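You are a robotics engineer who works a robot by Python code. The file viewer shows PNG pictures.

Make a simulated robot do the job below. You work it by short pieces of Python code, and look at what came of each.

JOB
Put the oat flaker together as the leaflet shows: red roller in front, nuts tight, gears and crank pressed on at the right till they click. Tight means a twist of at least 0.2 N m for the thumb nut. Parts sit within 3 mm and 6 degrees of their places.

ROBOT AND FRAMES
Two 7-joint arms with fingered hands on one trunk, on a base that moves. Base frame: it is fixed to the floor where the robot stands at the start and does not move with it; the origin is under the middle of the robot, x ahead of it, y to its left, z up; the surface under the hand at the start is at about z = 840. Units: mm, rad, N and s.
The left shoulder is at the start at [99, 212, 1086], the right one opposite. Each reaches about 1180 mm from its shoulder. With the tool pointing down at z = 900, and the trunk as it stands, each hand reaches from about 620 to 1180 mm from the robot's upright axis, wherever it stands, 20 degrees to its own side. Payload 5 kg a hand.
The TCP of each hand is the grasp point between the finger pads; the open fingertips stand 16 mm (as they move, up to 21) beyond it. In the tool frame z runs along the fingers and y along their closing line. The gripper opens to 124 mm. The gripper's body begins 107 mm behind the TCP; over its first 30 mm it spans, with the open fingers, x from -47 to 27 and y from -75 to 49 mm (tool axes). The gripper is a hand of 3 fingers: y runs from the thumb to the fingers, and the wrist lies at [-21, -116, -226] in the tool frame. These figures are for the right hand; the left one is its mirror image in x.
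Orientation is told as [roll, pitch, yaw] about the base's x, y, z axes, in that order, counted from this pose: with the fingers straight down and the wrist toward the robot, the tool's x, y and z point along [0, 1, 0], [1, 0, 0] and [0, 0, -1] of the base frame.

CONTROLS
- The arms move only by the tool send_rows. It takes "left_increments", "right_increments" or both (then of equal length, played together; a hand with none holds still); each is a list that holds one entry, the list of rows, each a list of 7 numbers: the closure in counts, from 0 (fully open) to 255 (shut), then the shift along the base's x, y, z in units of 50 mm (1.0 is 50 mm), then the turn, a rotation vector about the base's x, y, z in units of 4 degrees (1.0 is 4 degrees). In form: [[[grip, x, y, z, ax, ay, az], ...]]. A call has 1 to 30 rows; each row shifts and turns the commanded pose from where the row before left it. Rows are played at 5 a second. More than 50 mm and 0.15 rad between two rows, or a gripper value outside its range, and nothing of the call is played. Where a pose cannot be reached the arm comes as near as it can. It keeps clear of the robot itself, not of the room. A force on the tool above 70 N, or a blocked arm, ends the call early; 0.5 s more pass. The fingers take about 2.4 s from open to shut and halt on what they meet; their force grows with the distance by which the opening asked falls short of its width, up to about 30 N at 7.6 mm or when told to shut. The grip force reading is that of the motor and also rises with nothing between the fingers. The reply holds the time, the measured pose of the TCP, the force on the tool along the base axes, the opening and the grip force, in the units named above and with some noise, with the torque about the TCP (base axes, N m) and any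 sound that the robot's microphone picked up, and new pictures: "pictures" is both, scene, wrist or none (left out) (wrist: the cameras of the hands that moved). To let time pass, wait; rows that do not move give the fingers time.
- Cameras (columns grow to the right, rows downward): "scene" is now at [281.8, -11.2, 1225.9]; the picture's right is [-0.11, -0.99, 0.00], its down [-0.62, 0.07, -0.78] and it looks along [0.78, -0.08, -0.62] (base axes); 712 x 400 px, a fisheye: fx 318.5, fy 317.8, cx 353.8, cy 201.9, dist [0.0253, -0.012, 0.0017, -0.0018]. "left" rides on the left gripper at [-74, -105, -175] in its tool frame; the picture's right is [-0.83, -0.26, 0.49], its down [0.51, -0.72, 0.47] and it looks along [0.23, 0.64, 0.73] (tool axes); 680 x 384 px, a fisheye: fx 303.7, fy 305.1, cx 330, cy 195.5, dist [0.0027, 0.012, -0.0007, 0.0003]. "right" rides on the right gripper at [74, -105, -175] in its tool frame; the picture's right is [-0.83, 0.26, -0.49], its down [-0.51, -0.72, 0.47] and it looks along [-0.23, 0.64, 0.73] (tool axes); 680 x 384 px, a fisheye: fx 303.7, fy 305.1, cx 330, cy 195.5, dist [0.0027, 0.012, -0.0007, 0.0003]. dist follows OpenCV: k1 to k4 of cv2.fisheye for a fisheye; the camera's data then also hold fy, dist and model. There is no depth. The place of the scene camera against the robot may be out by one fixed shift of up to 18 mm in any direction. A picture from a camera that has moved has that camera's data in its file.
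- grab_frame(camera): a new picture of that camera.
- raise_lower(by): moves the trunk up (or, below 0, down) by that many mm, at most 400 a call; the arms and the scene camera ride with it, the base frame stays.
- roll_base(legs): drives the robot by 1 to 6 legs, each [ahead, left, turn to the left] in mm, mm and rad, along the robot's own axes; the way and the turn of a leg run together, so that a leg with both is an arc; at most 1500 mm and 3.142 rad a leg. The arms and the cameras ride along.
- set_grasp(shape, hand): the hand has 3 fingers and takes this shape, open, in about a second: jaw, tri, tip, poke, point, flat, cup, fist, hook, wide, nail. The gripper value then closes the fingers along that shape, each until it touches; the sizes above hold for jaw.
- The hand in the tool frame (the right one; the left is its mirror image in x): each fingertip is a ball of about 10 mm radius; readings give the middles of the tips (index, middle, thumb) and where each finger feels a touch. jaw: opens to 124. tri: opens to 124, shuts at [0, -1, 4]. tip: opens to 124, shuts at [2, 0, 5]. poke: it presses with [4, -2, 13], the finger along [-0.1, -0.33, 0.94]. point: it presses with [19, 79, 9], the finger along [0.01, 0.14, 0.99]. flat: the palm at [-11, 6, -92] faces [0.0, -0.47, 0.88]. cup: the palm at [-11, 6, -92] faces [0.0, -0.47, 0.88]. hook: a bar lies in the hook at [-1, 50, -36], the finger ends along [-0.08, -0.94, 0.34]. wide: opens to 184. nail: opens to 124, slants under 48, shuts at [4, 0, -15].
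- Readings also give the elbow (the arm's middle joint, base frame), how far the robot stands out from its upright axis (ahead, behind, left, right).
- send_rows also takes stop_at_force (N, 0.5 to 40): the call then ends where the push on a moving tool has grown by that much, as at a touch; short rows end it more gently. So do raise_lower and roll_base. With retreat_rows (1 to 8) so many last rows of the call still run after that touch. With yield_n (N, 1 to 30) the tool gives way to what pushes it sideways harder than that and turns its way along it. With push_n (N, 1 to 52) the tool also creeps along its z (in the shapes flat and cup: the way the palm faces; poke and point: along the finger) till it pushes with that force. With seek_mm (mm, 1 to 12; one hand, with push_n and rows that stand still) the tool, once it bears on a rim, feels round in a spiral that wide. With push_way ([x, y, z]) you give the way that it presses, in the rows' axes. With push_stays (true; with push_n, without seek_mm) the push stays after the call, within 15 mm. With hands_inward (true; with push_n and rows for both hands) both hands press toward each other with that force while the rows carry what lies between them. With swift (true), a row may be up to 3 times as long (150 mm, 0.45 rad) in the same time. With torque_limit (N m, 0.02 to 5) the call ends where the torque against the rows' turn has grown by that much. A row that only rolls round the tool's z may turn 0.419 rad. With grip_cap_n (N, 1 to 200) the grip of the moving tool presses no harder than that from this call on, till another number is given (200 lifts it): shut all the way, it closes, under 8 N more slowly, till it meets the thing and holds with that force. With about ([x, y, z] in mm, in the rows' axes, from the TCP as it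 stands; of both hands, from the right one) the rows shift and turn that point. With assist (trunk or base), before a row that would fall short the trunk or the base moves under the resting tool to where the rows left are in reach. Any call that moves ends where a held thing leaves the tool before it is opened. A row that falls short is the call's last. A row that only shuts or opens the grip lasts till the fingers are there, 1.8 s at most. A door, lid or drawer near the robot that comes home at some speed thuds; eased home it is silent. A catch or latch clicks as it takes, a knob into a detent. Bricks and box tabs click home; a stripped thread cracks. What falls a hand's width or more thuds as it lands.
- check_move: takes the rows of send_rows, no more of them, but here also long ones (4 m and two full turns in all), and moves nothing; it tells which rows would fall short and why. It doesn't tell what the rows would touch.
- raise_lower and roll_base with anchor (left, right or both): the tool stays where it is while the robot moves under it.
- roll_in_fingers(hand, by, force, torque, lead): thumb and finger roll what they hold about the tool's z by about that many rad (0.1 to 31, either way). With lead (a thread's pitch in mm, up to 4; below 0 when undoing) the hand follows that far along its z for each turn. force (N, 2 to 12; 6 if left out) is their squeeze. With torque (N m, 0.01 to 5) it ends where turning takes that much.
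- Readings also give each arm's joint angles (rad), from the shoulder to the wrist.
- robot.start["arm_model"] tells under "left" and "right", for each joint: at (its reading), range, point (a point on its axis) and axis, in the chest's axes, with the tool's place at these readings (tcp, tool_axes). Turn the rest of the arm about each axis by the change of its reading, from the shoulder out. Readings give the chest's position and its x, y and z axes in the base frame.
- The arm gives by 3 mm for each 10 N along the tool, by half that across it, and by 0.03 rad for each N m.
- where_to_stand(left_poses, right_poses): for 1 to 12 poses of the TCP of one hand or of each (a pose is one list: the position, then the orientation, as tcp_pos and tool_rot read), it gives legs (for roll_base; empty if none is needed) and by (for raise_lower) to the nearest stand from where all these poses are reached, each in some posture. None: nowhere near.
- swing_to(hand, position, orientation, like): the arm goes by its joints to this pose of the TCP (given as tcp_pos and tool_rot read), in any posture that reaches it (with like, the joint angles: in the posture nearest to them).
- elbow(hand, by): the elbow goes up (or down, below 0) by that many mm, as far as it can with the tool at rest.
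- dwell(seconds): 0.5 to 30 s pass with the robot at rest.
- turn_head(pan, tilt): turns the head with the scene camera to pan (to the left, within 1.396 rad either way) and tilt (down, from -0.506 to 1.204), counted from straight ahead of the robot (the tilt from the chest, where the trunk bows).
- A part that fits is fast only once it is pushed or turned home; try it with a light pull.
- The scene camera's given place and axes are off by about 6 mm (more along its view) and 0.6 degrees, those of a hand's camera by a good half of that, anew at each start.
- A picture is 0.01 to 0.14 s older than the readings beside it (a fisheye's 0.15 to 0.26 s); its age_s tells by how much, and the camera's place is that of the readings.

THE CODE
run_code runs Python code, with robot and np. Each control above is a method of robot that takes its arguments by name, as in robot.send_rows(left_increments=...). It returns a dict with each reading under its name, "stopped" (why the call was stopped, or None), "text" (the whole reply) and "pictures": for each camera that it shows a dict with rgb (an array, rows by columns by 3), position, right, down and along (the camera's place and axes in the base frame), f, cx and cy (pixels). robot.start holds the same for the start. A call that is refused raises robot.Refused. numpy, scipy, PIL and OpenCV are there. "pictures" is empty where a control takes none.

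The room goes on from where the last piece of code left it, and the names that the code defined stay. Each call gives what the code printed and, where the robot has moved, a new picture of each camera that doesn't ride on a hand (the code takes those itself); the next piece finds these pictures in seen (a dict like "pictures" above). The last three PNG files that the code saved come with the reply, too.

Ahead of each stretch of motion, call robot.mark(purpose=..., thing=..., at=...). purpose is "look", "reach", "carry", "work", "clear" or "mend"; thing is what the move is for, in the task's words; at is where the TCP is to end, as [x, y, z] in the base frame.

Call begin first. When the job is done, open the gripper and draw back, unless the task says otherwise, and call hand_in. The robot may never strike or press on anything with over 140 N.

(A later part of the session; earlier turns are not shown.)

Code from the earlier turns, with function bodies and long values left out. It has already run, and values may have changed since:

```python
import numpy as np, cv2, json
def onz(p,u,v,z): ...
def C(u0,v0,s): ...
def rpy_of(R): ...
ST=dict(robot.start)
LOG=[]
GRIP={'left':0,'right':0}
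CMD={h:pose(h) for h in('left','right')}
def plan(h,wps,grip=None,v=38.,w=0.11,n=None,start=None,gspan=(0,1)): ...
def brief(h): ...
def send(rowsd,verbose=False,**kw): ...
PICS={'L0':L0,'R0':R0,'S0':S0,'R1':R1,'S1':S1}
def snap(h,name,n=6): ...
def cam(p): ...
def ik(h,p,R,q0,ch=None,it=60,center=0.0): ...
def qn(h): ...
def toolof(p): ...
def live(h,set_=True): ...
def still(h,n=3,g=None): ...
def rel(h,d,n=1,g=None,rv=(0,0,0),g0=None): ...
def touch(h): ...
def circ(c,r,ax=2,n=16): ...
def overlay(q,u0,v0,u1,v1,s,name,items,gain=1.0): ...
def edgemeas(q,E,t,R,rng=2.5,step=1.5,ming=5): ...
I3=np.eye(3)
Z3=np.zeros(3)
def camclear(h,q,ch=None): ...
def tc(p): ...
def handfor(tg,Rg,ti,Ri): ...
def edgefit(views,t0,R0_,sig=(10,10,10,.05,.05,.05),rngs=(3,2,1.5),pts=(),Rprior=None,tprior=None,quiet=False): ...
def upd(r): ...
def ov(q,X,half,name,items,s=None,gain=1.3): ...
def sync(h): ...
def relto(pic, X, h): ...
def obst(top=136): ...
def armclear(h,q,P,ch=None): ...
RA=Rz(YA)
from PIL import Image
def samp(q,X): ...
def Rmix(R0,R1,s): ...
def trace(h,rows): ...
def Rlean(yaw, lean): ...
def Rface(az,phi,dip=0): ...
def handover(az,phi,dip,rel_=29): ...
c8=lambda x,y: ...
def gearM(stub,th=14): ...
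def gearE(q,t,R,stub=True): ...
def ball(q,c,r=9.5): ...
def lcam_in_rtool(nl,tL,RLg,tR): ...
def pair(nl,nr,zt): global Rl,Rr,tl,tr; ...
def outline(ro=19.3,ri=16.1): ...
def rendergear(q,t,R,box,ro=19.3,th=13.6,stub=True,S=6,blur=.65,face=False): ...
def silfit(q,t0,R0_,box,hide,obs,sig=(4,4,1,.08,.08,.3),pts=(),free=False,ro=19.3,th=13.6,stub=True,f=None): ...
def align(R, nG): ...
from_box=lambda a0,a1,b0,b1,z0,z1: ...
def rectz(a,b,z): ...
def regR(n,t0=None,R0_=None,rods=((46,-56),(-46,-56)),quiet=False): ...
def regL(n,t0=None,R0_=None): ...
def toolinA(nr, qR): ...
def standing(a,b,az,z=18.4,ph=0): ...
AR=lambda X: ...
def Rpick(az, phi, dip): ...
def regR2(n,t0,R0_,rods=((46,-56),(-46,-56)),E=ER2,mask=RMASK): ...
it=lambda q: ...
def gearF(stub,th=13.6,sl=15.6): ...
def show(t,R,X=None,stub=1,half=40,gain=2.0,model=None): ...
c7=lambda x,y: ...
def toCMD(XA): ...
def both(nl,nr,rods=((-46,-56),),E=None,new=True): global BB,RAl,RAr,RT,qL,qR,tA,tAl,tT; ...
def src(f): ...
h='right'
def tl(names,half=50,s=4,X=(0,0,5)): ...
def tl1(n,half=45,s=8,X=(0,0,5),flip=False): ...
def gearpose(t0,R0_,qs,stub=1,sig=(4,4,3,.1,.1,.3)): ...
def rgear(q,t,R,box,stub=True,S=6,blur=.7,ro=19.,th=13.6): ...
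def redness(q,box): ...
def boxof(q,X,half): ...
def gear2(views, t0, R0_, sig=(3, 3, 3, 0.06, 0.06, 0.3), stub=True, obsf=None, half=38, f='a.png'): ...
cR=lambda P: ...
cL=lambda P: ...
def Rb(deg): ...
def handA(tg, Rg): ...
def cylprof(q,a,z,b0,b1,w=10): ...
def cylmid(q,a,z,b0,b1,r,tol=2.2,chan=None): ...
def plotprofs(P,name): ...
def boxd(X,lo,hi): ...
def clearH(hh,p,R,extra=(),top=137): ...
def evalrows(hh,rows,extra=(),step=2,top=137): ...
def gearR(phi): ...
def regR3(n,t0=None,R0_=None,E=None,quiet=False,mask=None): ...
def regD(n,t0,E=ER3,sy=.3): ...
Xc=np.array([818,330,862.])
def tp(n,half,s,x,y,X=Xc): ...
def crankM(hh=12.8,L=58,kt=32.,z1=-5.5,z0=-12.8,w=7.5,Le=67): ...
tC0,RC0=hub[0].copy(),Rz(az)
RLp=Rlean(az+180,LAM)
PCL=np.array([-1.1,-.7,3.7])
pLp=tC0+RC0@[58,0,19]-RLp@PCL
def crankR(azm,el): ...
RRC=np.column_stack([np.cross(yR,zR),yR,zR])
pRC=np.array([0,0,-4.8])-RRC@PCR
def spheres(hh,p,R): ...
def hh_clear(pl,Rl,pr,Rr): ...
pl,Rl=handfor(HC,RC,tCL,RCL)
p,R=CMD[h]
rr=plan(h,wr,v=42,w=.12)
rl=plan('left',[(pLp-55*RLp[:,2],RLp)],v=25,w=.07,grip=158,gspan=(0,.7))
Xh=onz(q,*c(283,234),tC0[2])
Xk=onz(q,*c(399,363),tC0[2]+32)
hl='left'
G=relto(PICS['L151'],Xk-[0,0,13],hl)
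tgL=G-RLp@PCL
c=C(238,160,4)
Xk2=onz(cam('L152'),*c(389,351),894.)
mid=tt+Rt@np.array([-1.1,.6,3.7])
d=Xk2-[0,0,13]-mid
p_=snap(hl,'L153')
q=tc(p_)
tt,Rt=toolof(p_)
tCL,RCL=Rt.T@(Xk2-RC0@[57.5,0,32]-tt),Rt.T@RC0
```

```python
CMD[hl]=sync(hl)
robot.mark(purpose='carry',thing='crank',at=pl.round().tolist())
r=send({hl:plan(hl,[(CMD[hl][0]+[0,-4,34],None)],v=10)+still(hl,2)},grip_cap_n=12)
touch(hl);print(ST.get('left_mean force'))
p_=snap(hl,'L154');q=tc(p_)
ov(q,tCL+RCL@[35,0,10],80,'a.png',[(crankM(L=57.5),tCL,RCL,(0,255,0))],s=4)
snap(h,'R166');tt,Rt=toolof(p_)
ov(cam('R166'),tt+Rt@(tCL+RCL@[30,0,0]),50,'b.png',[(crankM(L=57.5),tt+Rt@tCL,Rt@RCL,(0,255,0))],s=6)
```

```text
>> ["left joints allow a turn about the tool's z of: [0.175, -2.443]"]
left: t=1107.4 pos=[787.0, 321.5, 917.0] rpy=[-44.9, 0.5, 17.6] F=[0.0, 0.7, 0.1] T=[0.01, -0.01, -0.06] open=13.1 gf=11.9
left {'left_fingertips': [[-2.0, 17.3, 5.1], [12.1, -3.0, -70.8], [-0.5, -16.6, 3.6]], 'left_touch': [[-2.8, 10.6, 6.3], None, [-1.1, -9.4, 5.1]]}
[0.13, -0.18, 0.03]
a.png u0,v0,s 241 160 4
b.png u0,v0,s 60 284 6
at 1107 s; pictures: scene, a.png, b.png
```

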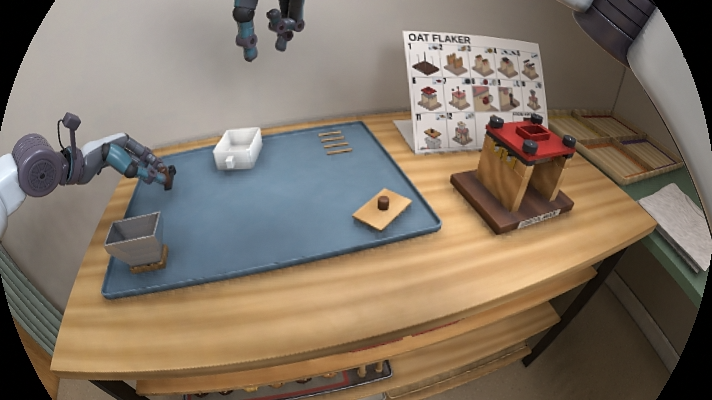

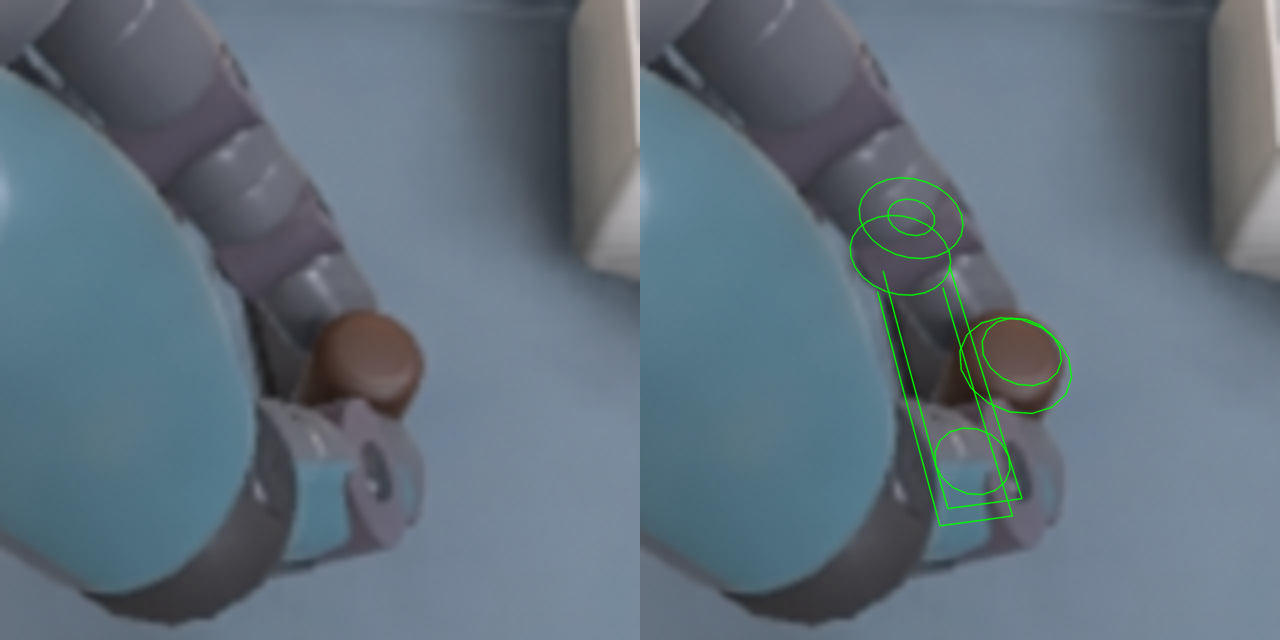

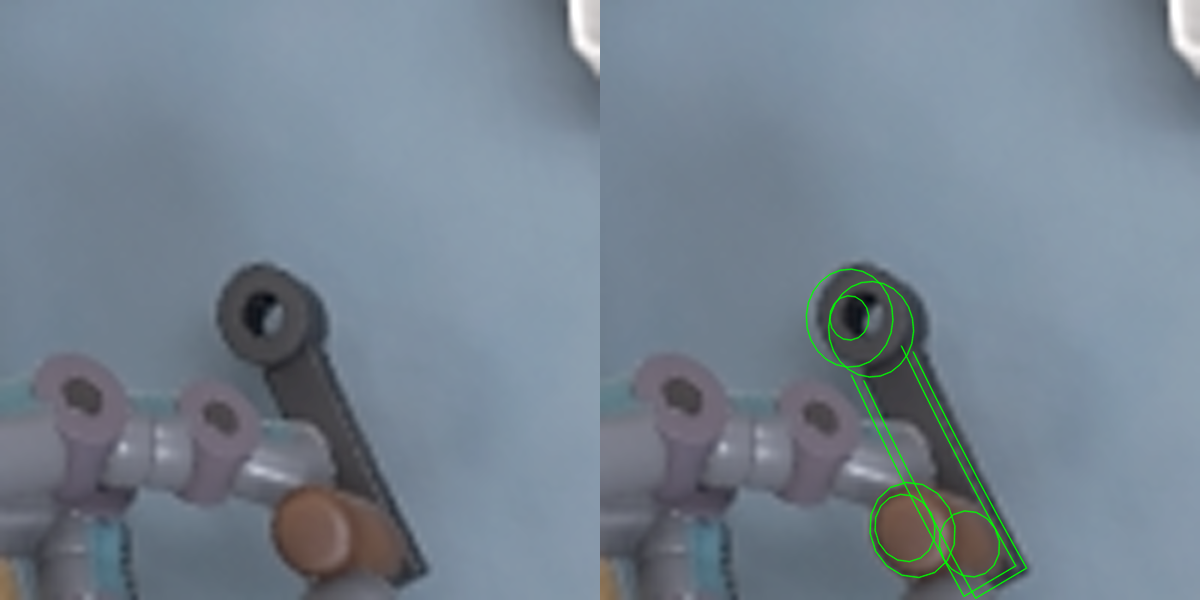

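```python
import inspect
CMD[h]=sync(h);CMD[hl]=sync(hl)
brief(h);brief(hl)
print(tCL,RCL.round(3),pRC,RRC.round(3))
HC=np.array([800,110,1070.]);RC=crankR(50,20)
pl,Rl=handfor(HC,RC,tCL,RCL);pr,Rr=HC+RC@pRC,RC@RRC
print(pl.round(1),np.degrees(rpy_of(Rl)).round(1),pr.round(1),np.degrees(rpy_of(Rr)).round(1),CMD[h][0].round(1))
print(RC.round(3));print(Rr.round(3));print(Rl.round(3))
sL=snap('left','L155');sR=snap('right','R167');sS=snap('scene','S26')
Image.fromarray(sL['rgb']).resize((1360,768)).save('a.png');Image.fromarray(sR['rgb']).resize((1360,768)).save('b.png');Image.fromarray(sS['rgb']).resize((1424,800)).save('c.png')
```

```text
right: t=1107.4 pos=[795.4, 72.8, 1126.4] rpy=[15.2, 0.0, -40.1] F=[0.2, -0.1, -0.2] T=[-0.01, -0.04, -0.01] open=44.2 gf=0.1
left: t=1107.4 pos=[787.0, 321.5, 917.0] rpy=[-44.9, 0.5, 17.6] F=[0.0, 0.7, 0.1] T=[0.01, -0.01, -0.06] open=13.1 gf=11.9
[10.48566566 57.26168152 17.93185044] [[-0.002 -0.707 -0.708]
 [-1.     0.001  0.001]
 [-0.     0.708 -0.707]] [-2.53920133 -0.6        -1.8012575 ] [[-0.574  0.     0.819]
 [ 0.     1.     0.   ]
 [-0.819  0.    -0.574]]
[ 771.2   84.  1023. ] [-44.9 -70.1  49.8] [ 801.2  112.3 1071.8] [ 15.   0. -40.] [ 794.    72.6 1126.4]
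[[-0.22   0.766 -0.604]
 [-0.262 -0.643 -0.72 ]
 [-0.94   0.     0.342]]
[[ 0.621  0.766  0.166]
 [ 0.74  -0.643  0.198]
 [ 0.259  0.    -0.966]]
[[-0.114  0.22   0.969]
 [ 0.964  0.26   0.054]
 [-0.24   0.94  -0.242]]
at 1107 s; pictures: a.png, b.png, c.png
```

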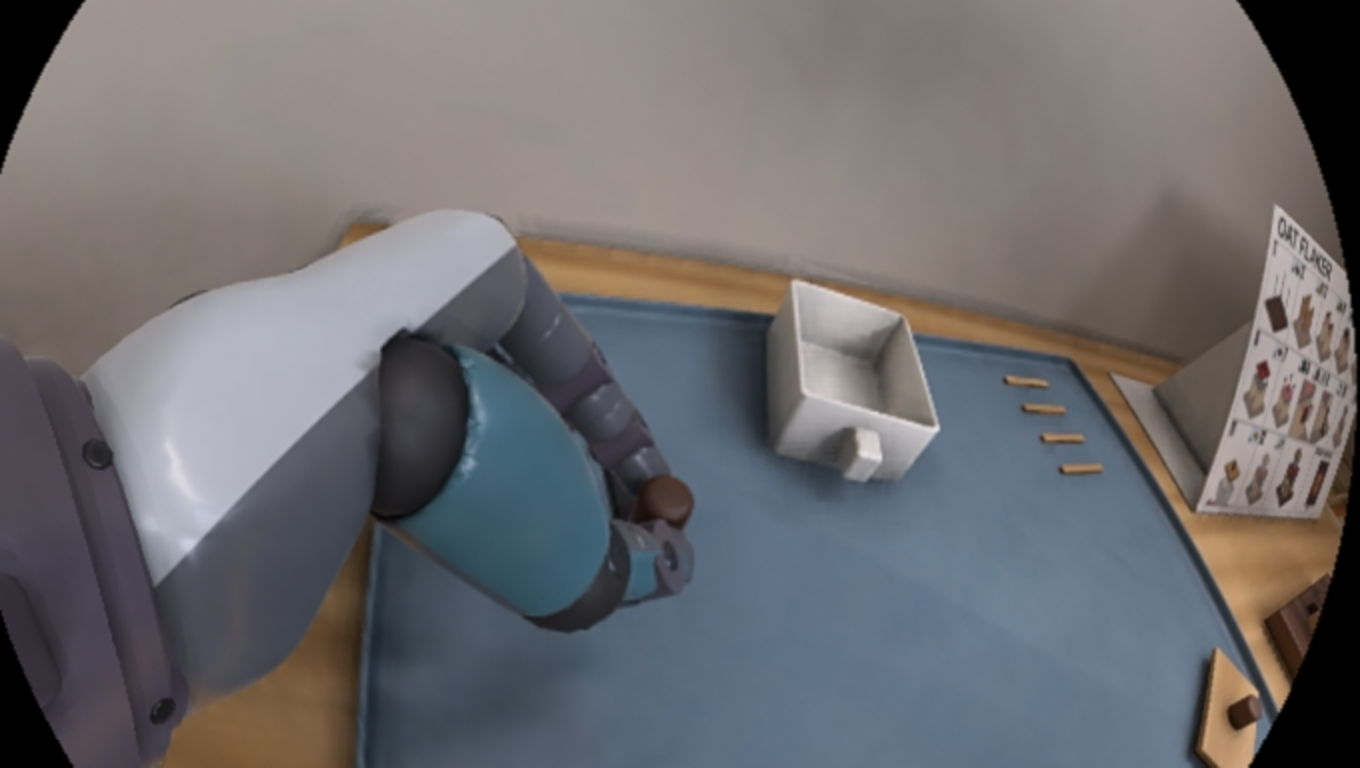

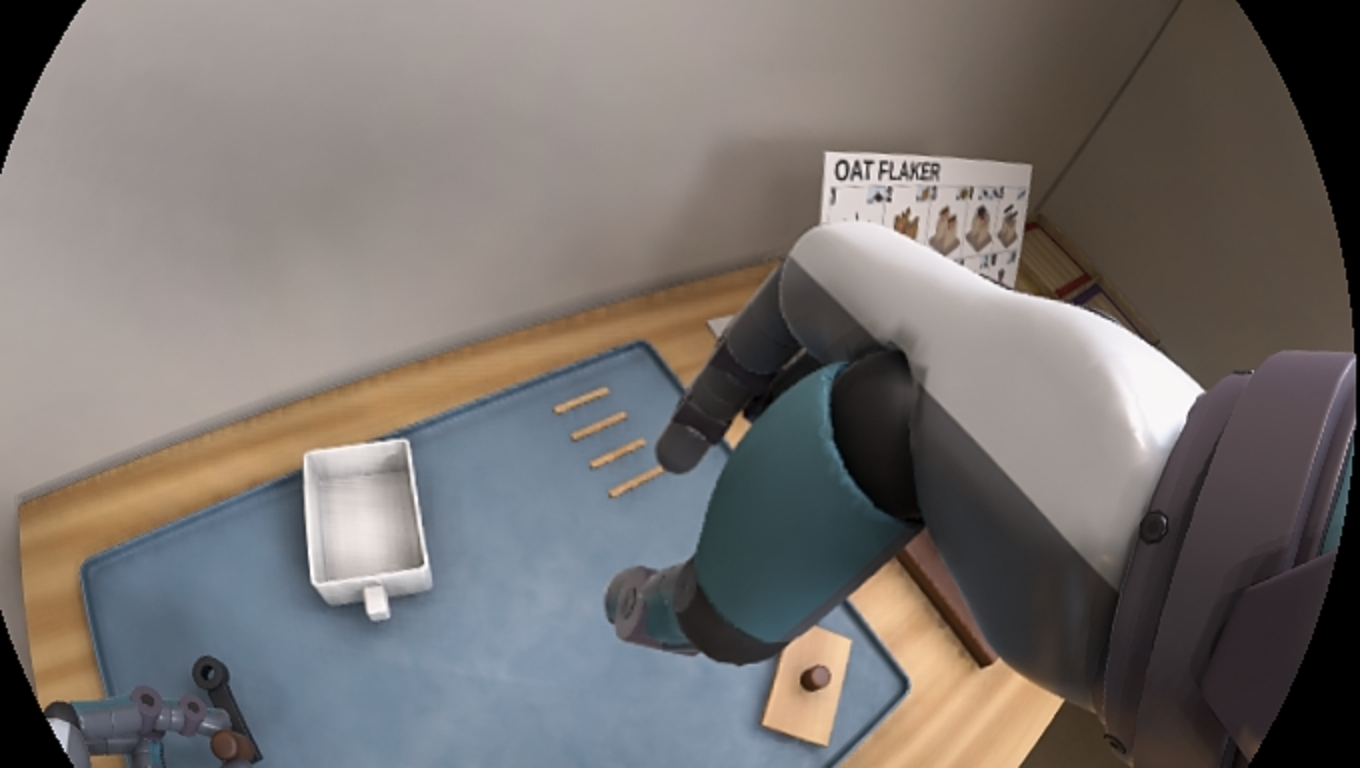

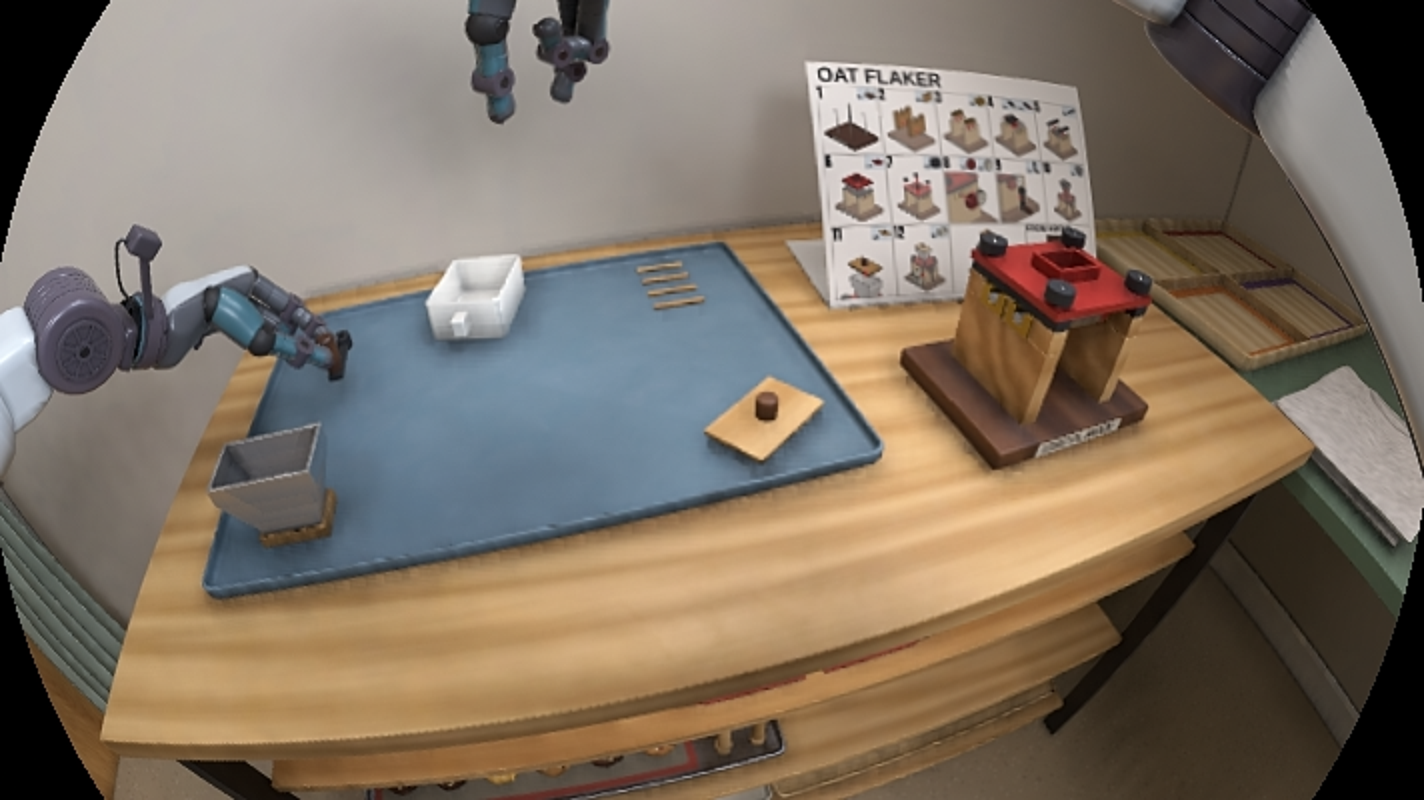

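```python
p0,R0l=CMD[hl]
wps=[(p0+[-3,-25,75],Rmix(R0l,Rl,.18)),(pl+[-2,70,0],Rmix(R0l,Rl,.8)),(pl,Rl)]
rows=plan(hl,wps,v=26,w=.085)
print(len(rows))
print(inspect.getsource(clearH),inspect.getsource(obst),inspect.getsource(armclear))
q=qn(hl)
HOP=np.array([[x,y,925] for x in np.linspace(583,657,5) for y in np.linspace(256,360,6)])
for i,(p,R) in enumerate(trace(hl,rows)):
    q,e,a,el=ik(hl,p,R,q,it=8,center=.03)
    if i%2==0 or i==len(rows)-1:
        hub=p+R@tCL
        a_,ra=spheres('right',*CMD[h])
        print(i,p.round(),q.round(2),'e',round(e,1),'hop',round(armclear(hl,q,HOP)),'hh',hh_clear(p,R,*CMD[h])[0],'hub',hub.round(),round((np.linalg.norm(a_-hub,axis=1)-ra).min()-14),'cam',round(camclear(hl,q)),el.round())
r=robot.check_move(left_increments=[rows[:30]]);print(r['text'])
```

```text
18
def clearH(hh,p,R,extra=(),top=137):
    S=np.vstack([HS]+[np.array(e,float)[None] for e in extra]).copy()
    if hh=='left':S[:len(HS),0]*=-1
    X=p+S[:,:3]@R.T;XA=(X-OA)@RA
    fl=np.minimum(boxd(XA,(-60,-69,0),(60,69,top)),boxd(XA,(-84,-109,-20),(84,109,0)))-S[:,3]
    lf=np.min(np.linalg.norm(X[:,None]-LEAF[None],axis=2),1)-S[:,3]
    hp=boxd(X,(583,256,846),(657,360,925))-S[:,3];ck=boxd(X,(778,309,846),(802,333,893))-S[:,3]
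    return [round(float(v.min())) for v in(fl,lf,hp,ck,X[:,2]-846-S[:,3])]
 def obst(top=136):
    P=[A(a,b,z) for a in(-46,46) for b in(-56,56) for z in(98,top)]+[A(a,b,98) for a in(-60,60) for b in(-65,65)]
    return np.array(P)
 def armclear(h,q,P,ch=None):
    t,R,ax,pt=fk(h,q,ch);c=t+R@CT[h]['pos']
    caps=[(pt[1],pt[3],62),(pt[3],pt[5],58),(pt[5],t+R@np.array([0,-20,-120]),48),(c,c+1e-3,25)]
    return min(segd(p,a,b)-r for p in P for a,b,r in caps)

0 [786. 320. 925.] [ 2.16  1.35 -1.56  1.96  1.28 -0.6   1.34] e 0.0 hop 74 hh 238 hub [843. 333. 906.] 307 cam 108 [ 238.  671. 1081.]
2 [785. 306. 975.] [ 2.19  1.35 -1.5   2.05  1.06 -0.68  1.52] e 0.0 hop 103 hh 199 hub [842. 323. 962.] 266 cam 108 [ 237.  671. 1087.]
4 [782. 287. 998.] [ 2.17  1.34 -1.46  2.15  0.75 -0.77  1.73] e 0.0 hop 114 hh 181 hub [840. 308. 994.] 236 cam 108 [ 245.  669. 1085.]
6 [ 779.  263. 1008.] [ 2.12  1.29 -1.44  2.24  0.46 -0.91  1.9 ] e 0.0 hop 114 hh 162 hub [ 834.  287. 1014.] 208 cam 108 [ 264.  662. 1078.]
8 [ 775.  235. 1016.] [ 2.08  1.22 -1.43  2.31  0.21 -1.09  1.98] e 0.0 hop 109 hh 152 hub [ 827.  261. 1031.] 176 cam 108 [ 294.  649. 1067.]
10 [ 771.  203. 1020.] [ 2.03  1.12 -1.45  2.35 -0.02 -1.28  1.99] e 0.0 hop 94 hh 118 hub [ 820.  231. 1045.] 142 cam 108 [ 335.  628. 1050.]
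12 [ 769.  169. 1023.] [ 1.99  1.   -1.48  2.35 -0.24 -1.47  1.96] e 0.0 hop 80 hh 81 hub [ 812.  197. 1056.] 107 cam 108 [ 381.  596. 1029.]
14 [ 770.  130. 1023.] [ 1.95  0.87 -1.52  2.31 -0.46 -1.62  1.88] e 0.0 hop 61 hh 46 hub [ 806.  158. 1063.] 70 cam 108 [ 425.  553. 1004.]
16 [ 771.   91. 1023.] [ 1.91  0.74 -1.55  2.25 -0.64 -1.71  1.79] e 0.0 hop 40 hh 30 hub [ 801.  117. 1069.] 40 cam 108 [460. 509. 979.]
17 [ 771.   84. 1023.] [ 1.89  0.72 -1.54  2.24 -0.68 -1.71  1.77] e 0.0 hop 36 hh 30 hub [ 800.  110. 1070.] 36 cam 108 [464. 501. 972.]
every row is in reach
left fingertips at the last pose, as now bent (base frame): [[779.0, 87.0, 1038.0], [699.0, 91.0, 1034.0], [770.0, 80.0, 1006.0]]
at 1107 s; pictures: scene
```

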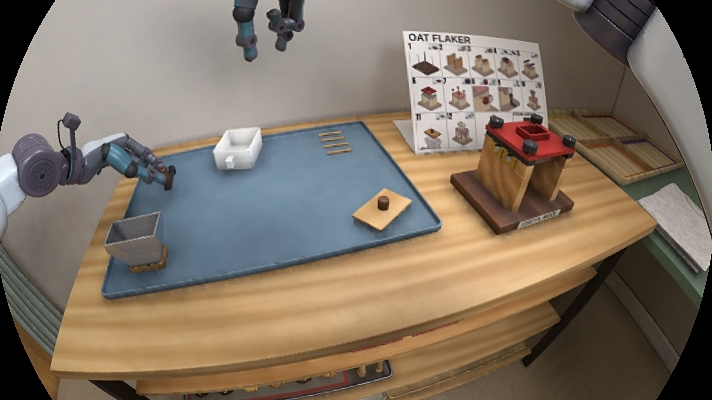

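```python
robot.mark(purpose='carry',thing='crank',at=pl.round().tolist())
wps=[(p0+[-3,-25,75],Rmix(R0l,Rl,.18)),(pl+[-2,70,0],Rmix(R0l,Rl,.8)),(pl,Rl)]
rows=plan(hl,wps,v=22,w=.07)
r=send({hl:rows})
print(ST['left_elbow'] if 'left_elbow' in ST else [k for k in ST])
CMD[h]=sync(h);CMD[hl]=sync(hl)
sL=snap('left','L156');sR=snap('right','R168');sS=snap('scene','S27')
Image.fromarray(sL['rgb']).resize((1360,768)).save('a.png');Image.fromarray(sR['rgb']).resize((1360,768)).save('b.png');Image.fromarray(sS['rgb']).resize((1424,800)).save('c.png')
```

```text
>> ["left joints allow a turn about the tool's z of: [5.76, -2.269]"]
left: t=1112.2 pos=[770.7, 84.3, 1021.1] rpy=[-45.1, -70.5, 50.2] F=[-0.3, -0.5, -0.4] T=[0.01, 0.02, 0.02] open=13.1 gf=11.4
[479.5, 497.0, 1024.0]
at 1112 s; pictures: scene, a.png, b.png, c.png
```

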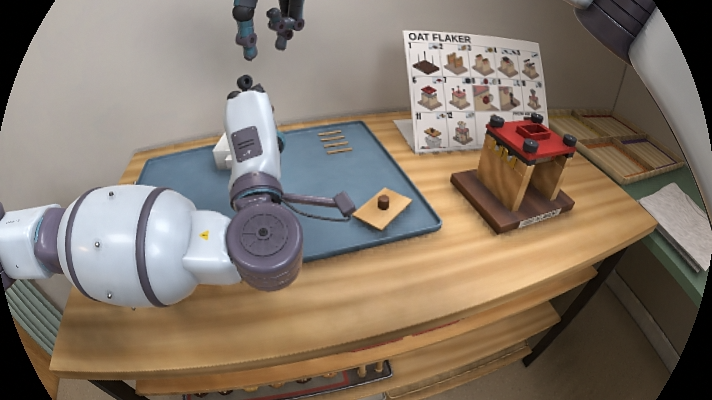

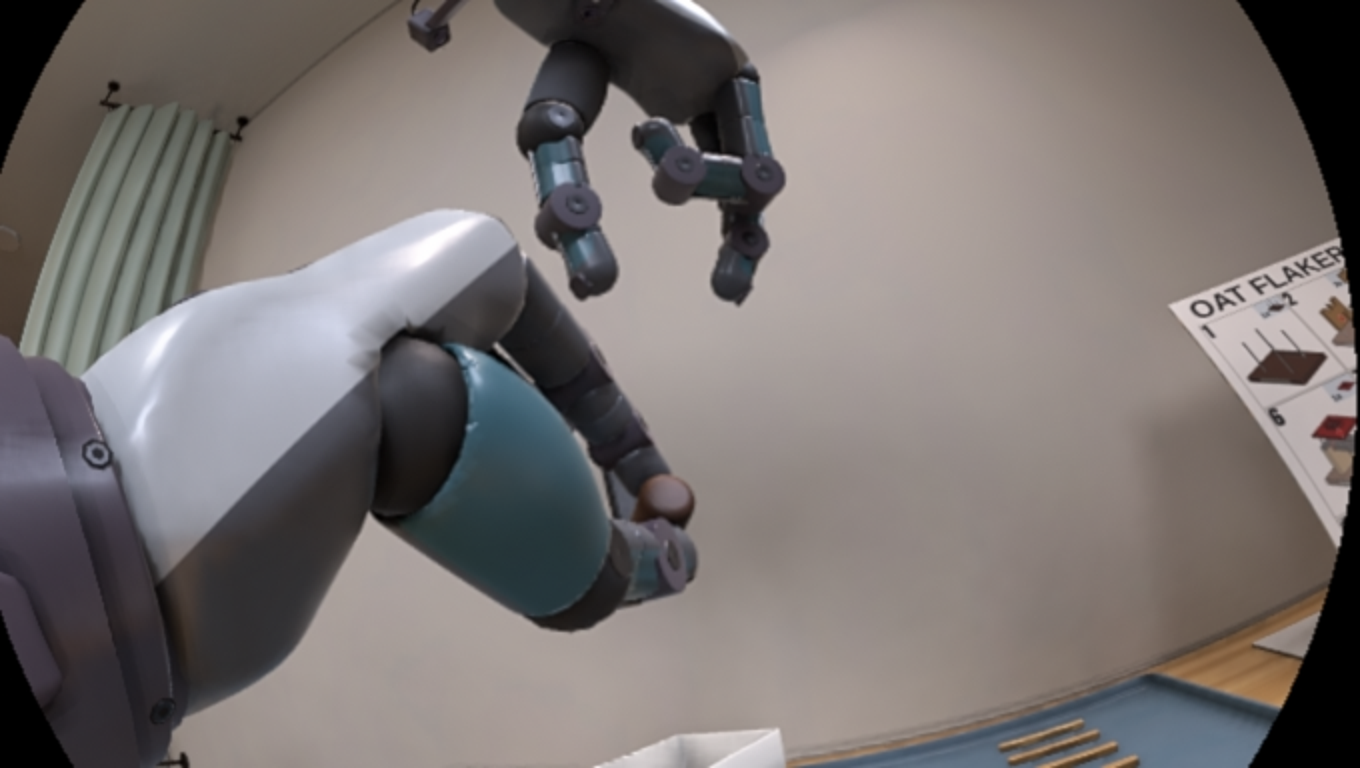

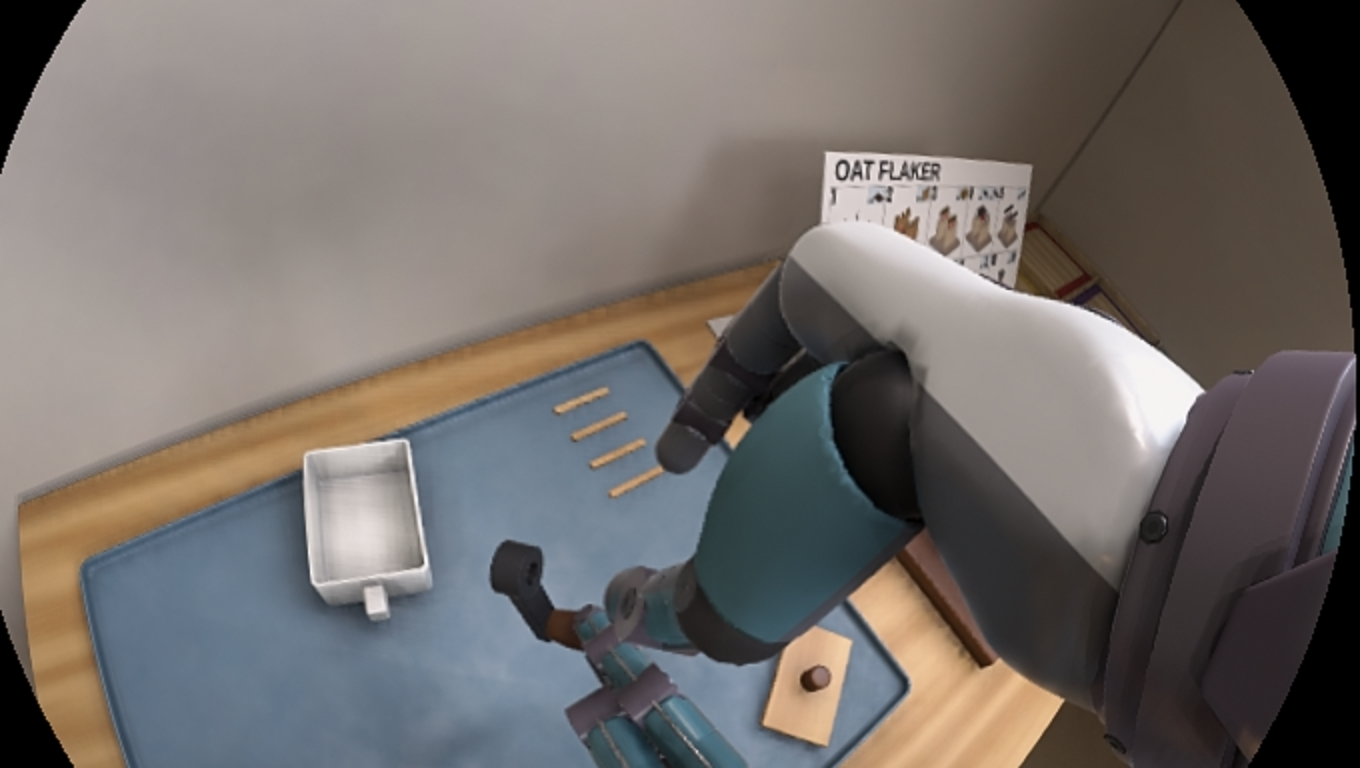

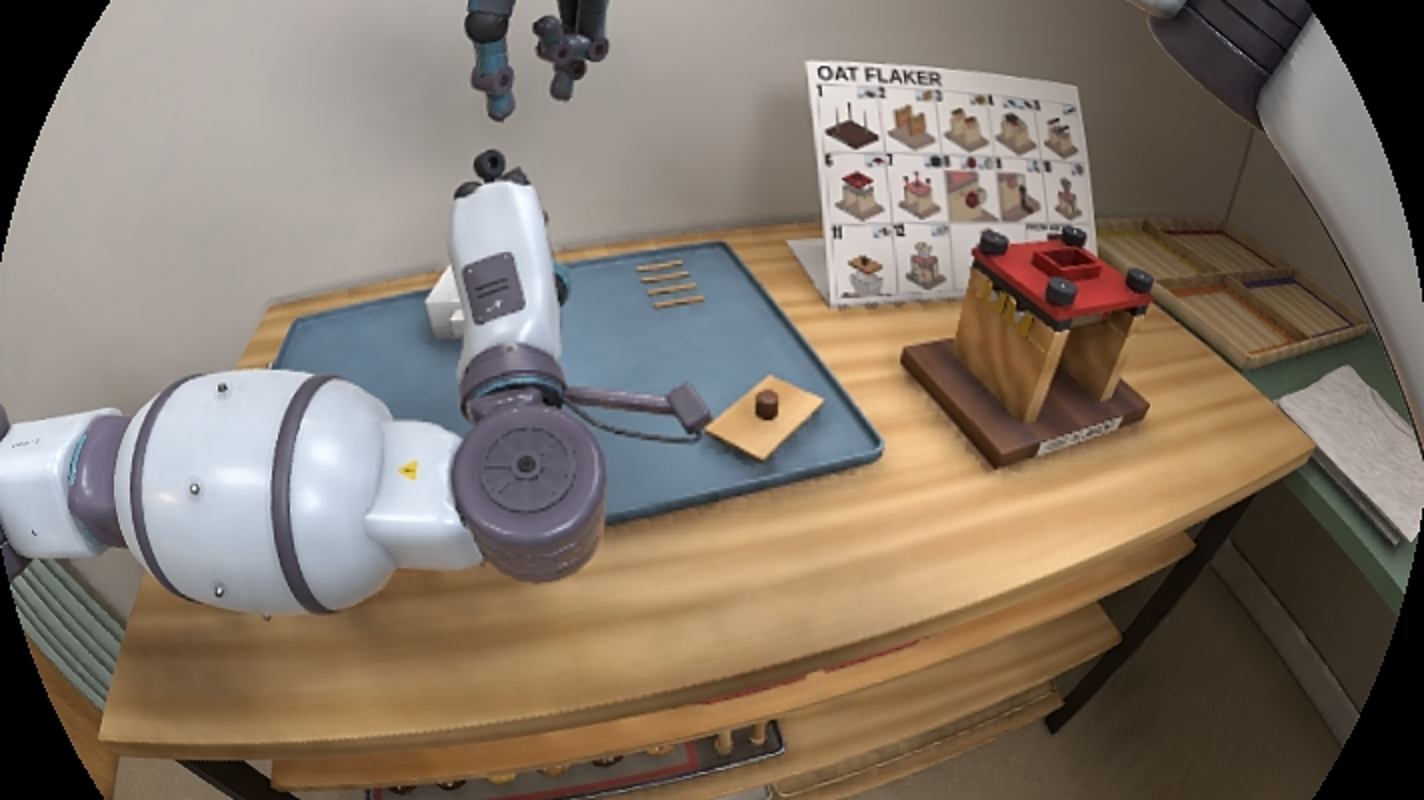

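```python
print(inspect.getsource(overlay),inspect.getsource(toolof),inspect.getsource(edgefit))
tl,Rtl=toolof(sL);Hc=tl+Rtl@tCL;RCw=Rtl@RCL
def putM(E,t,R): return [(t+R@np.array(a,float),t+R@np.array(b,float)) for a,b in E]
print(Hc,crankM()[:2])
```

```text
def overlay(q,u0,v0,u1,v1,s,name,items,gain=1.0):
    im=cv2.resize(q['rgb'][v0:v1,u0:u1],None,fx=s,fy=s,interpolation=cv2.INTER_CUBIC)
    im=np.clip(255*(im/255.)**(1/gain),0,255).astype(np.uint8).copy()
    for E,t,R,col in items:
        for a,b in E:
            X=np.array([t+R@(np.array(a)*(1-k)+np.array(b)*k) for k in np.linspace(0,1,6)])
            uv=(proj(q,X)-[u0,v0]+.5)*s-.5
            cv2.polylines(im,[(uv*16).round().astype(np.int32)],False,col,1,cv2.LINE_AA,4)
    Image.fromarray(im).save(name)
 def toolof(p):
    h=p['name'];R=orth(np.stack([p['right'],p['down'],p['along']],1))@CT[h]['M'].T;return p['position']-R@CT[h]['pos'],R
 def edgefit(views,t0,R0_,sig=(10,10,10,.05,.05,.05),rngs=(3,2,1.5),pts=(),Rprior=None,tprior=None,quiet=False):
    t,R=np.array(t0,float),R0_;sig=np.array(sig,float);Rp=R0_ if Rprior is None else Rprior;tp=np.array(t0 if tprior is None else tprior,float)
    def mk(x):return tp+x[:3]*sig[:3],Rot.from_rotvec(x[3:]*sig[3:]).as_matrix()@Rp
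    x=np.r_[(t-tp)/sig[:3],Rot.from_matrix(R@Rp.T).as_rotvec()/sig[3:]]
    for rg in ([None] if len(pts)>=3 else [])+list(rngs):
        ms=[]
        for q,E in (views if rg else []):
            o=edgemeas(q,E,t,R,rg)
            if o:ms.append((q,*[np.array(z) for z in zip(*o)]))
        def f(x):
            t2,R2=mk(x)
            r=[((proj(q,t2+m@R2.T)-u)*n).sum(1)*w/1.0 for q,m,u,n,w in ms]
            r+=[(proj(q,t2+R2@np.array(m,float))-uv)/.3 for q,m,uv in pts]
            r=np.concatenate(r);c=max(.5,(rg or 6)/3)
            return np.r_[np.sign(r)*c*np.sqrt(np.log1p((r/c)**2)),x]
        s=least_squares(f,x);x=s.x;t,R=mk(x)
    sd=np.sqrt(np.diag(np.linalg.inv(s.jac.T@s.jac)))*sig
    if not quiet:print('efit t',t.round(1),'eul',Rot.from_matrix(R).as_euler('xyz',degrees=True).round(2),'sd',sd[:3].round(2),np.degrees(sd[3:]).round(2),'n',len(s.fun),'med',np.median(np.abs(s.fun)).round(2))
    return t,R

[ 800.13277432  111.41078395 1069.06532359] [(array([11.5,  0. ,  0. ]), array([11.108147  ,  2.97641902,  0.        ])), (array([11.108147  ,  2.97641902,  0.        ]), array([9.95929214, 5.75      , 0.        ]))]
at 1112 s; pictures: none, as the robot has not moved
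```

```python
m1=ov(sR,Hc+RCw@[20,0,0],40,'a.png',[(crankM(),Hc,RCw,(0,255,0))],s=8,gain=1.8)
m2=ov(sS,Hc+RCw@[10,0,0],25,'b.png',[(crankM(),Hc,RCw,(0,255,0))],s=12,gain=1.8)
m3=ov(sL,Hc+RCw@[50,0,10],40,'c.png',[(crankM(),Hc,RCw,(0,255,0))],s=8,gain=1.8)
```

```text
a.png u0,v0,s 237 260 8
b.png u0,v0,s 224 68 12
c.png u0,v0,s 287 217 8
at 1112 s; pictures: a.png, b.png, c.png
```

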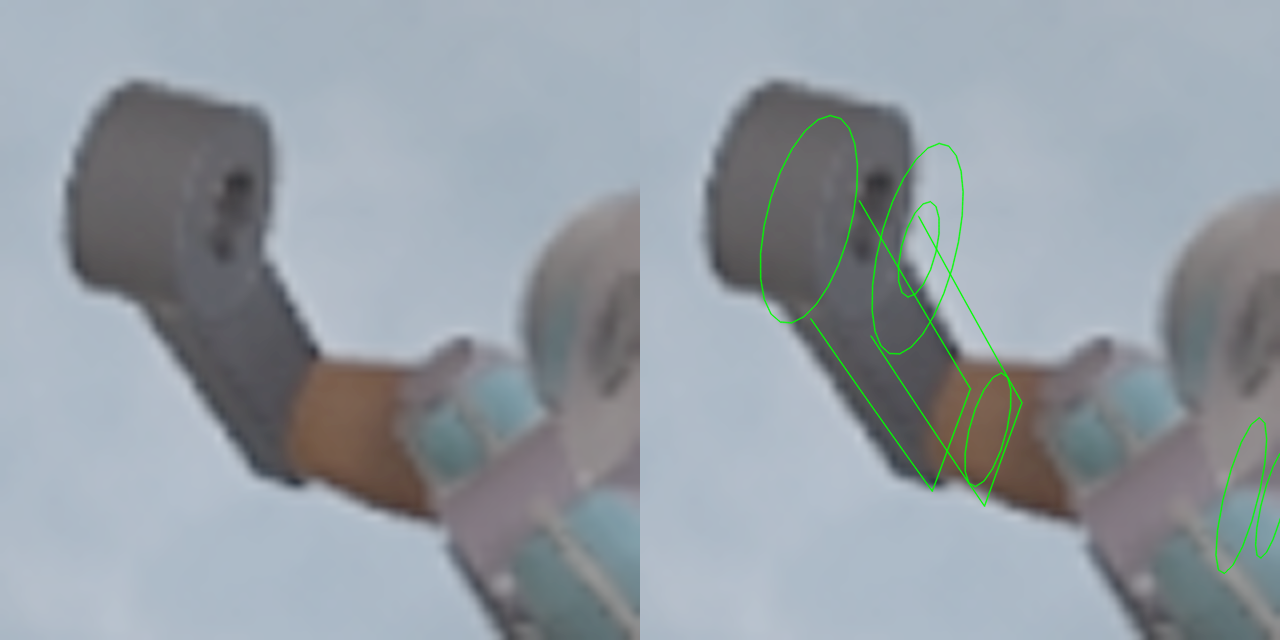

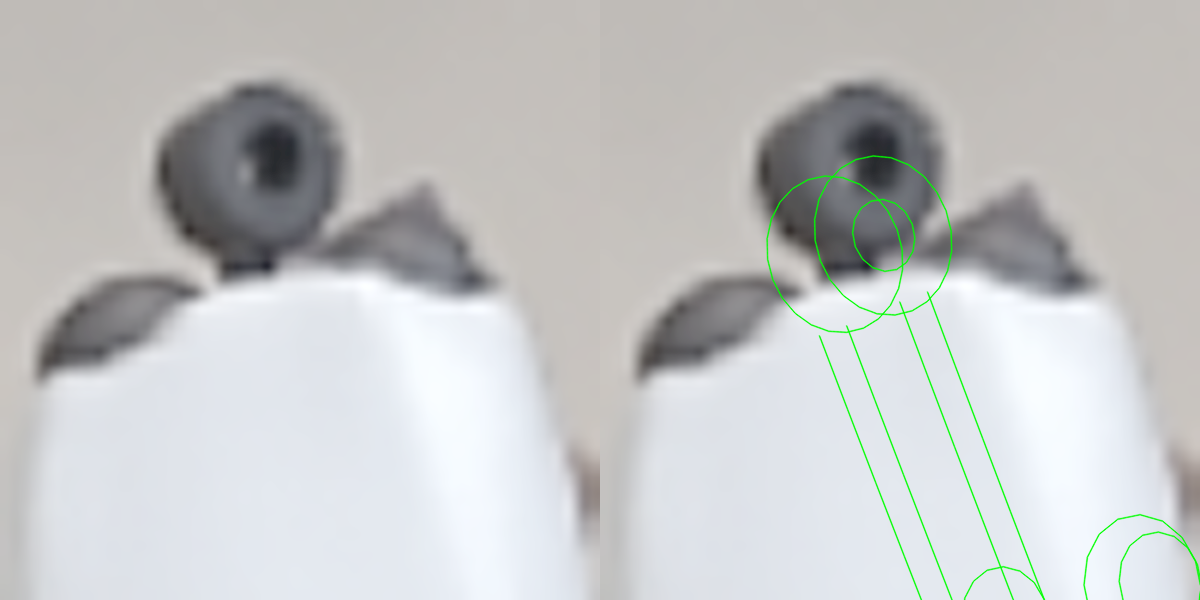

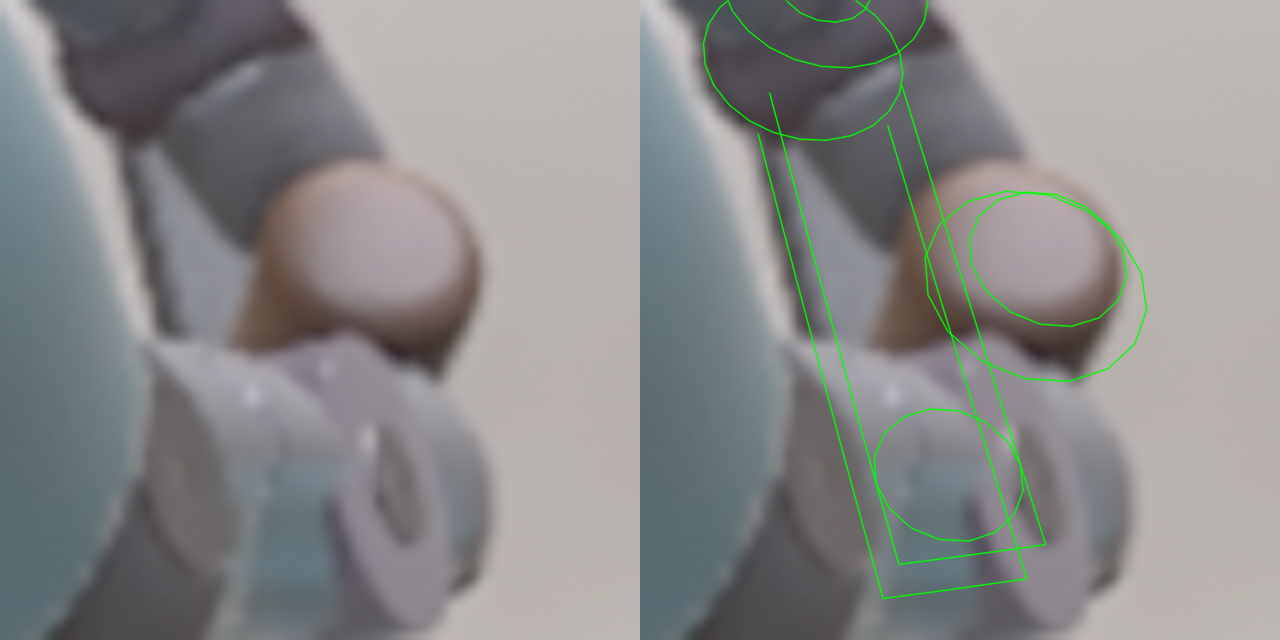

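```python
print([k for k in ST]);print(ST['right_fingertips'] if 'right_fingertips' in ST else None)
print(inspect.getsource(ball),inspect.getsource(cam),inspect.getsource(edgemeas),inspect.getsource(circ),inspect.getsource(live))
r=robot.check_move(right_increments=[[[GRIP[h],0,0,0,0,0,0]]]);print(r['text'])
print(LOG[-1] if isinstance(LOG[-1],str) else LOG[-1].get('text') if isinstance(LOG[-1],dict) else type(LOG[-1]))
```

```text
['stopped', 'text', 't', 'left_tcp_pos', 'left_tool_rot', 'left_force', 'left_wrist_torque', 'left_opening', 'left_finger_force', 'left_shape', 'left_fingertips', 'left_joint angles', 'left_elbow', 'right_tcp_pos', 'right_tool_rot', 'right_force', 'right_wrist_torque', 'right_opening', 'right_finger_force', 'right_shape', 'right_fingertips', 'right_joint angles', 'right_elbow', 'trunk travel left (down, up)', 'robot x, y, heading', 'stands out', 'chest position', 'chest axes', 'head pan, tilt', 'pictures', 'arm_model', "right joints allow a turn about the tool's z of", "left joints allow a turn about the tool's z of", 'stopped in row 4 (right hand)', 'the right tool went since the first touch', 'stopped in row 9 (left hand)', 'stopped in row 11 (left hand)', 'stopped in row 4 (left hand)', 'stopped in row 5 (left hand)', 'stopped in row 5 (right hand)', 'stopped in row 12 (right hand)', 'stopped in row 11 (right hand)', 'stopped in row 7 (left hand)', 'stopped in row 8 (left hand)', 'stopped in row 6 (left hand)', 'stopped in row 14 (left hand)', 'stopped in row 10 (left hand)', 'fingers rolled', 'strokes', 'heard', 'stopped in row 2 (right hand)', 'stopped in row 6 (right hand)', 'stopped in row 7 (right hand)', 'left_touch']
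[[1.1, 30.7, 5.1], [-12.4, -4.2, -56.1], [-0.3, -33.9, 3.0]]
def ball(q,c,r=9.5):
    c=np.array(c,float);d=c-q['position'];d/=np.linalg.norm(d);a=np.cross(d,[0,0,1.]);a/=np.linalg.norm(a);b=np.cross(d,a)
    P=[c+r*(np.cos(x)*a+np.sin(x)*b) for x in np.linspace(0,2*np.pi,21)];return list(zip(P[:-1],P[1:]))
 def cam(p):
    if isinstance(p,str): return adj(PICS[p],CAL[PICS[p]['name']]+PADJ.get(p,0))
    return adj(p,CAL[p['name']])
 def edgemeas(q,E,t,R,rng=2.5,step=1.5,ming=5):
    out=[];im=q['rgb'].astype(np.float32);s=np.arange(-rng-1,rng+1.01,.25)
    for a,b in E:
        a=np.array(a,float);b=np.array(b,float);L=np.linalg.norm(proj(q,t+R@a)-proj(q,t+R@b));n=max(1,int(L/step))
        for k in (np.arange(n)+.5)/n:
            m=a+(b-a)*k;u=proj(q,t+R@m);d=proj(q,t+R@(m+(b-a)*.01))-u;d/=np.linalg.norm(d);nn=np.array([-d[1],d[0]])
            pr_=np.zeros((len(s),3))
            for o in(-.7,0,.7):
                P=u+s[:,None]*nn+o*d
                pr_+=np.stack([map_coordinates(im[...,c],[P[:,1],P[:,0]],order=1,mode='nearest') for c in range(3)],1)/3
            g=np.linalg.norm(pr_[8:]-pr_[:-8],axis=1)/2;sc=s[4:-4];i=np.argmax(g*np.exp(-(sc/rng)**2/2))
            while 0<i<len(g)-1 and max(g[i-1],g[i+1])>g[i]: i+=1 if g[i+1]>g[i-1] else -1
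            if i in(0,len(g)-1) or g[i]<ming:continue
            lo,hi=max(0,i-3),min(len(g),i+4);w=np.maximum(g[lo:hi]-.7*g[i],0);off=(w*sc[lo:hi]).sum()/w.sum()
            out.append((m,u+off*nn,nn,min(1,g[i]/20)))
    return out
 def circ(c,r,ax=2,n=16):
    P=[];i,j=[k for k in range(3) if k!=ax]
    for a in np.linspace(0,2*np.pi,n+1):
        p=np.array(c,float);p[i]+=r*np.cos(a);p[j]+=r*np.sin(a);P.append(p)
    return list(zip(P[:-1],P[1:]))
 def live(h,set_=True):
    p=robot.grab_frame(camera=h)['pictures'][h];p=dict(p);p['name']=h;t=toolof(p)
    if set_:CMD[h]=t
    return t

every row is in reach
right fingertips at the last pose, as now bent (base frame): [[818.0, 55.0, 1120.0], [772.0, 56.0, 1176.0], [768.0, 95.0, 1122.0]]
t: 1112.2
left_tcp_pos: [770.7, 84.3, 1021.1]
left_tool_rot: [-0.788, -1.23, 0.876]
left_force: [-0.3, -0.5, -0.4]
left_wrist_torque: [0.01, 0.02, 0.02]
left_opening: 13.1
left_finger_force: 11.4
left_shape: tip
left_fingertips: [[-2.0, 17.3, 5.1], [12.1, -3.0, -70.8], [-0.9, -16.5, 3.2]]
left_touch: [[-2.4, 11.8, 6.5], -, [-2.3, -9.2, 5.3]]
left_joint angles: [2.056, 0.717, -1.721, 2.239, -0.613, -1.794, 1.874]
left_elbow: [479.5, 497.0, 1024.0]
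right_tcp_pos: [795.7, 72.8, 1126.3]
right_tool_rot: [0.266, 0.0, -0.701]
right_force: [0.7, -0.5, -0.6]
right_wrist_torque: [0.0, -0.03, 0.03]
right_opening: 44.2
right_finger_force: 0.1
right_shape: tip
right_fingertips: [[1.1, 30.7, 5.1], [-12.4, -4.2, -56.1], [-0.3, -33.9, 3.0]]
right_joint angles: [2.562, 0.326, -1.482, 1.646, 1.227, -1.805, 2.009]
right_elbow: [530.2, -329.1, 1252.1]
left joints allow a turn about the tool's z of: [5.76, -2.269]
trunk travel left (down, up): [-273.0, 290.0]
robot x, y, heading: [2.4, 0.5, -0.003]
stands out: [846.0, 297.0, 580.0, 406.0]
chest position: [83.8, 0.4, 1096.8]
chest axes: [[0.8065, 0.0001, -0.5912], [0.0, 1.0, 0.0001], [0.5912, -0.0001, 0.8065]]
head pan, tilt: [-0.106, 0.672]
at 1112 s; pictures: scene
```

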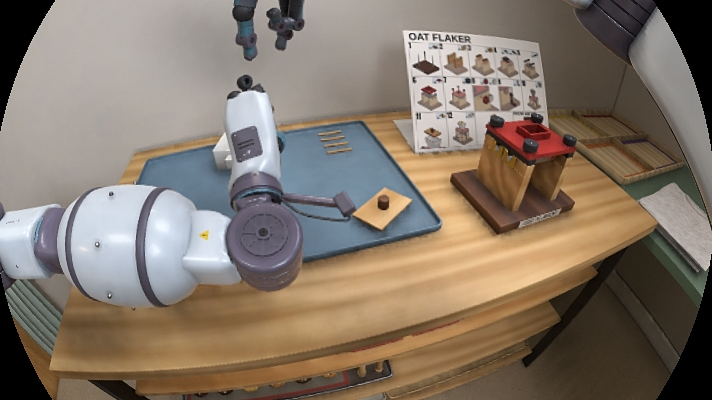

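```python
qR,qL,qS=cam('R168'),cam('L156'),cam('S27')
tr,Rtr=toolof(sR);tips=[tr+Rtr@np.array(x) for x in ST['right_fingertips']]
I3=np.eye(3);Z3=np.zeros(3)
def tipsI(q,T,col=(255,255,0)):return [(ball(q,x),Z3,I3,col) for x in T]
m1=ov(qR,Hc+RCw@[20,0,0]+[0,-20,20],64,'a.png',[(crankM(),Hc,RCw,(0,255,0))]+tipsI(qR,tips),s=5,gain=1.8)
m2=ov(qS,Hc+[0,-20,25],32,'b.png',[(crankM(),Hc,RCw,(0,255,0))]+tipsI(qS,tips),s=10,gain=1.8)
m3=ov(qL,tr+[0,0,-40],80,'c.png',[(crankM(),Hc,RCw,(0,255,0))]+tipsI(qL,tips),s=4,gain=1.8)
```

```text
a.png u0,v0,s 235 222 5
b.png u0,v0,s 225 34 10
c.png u0,v0,s 259 98 4
at 1112 s; pictures: a.png, b.png, c.png
```

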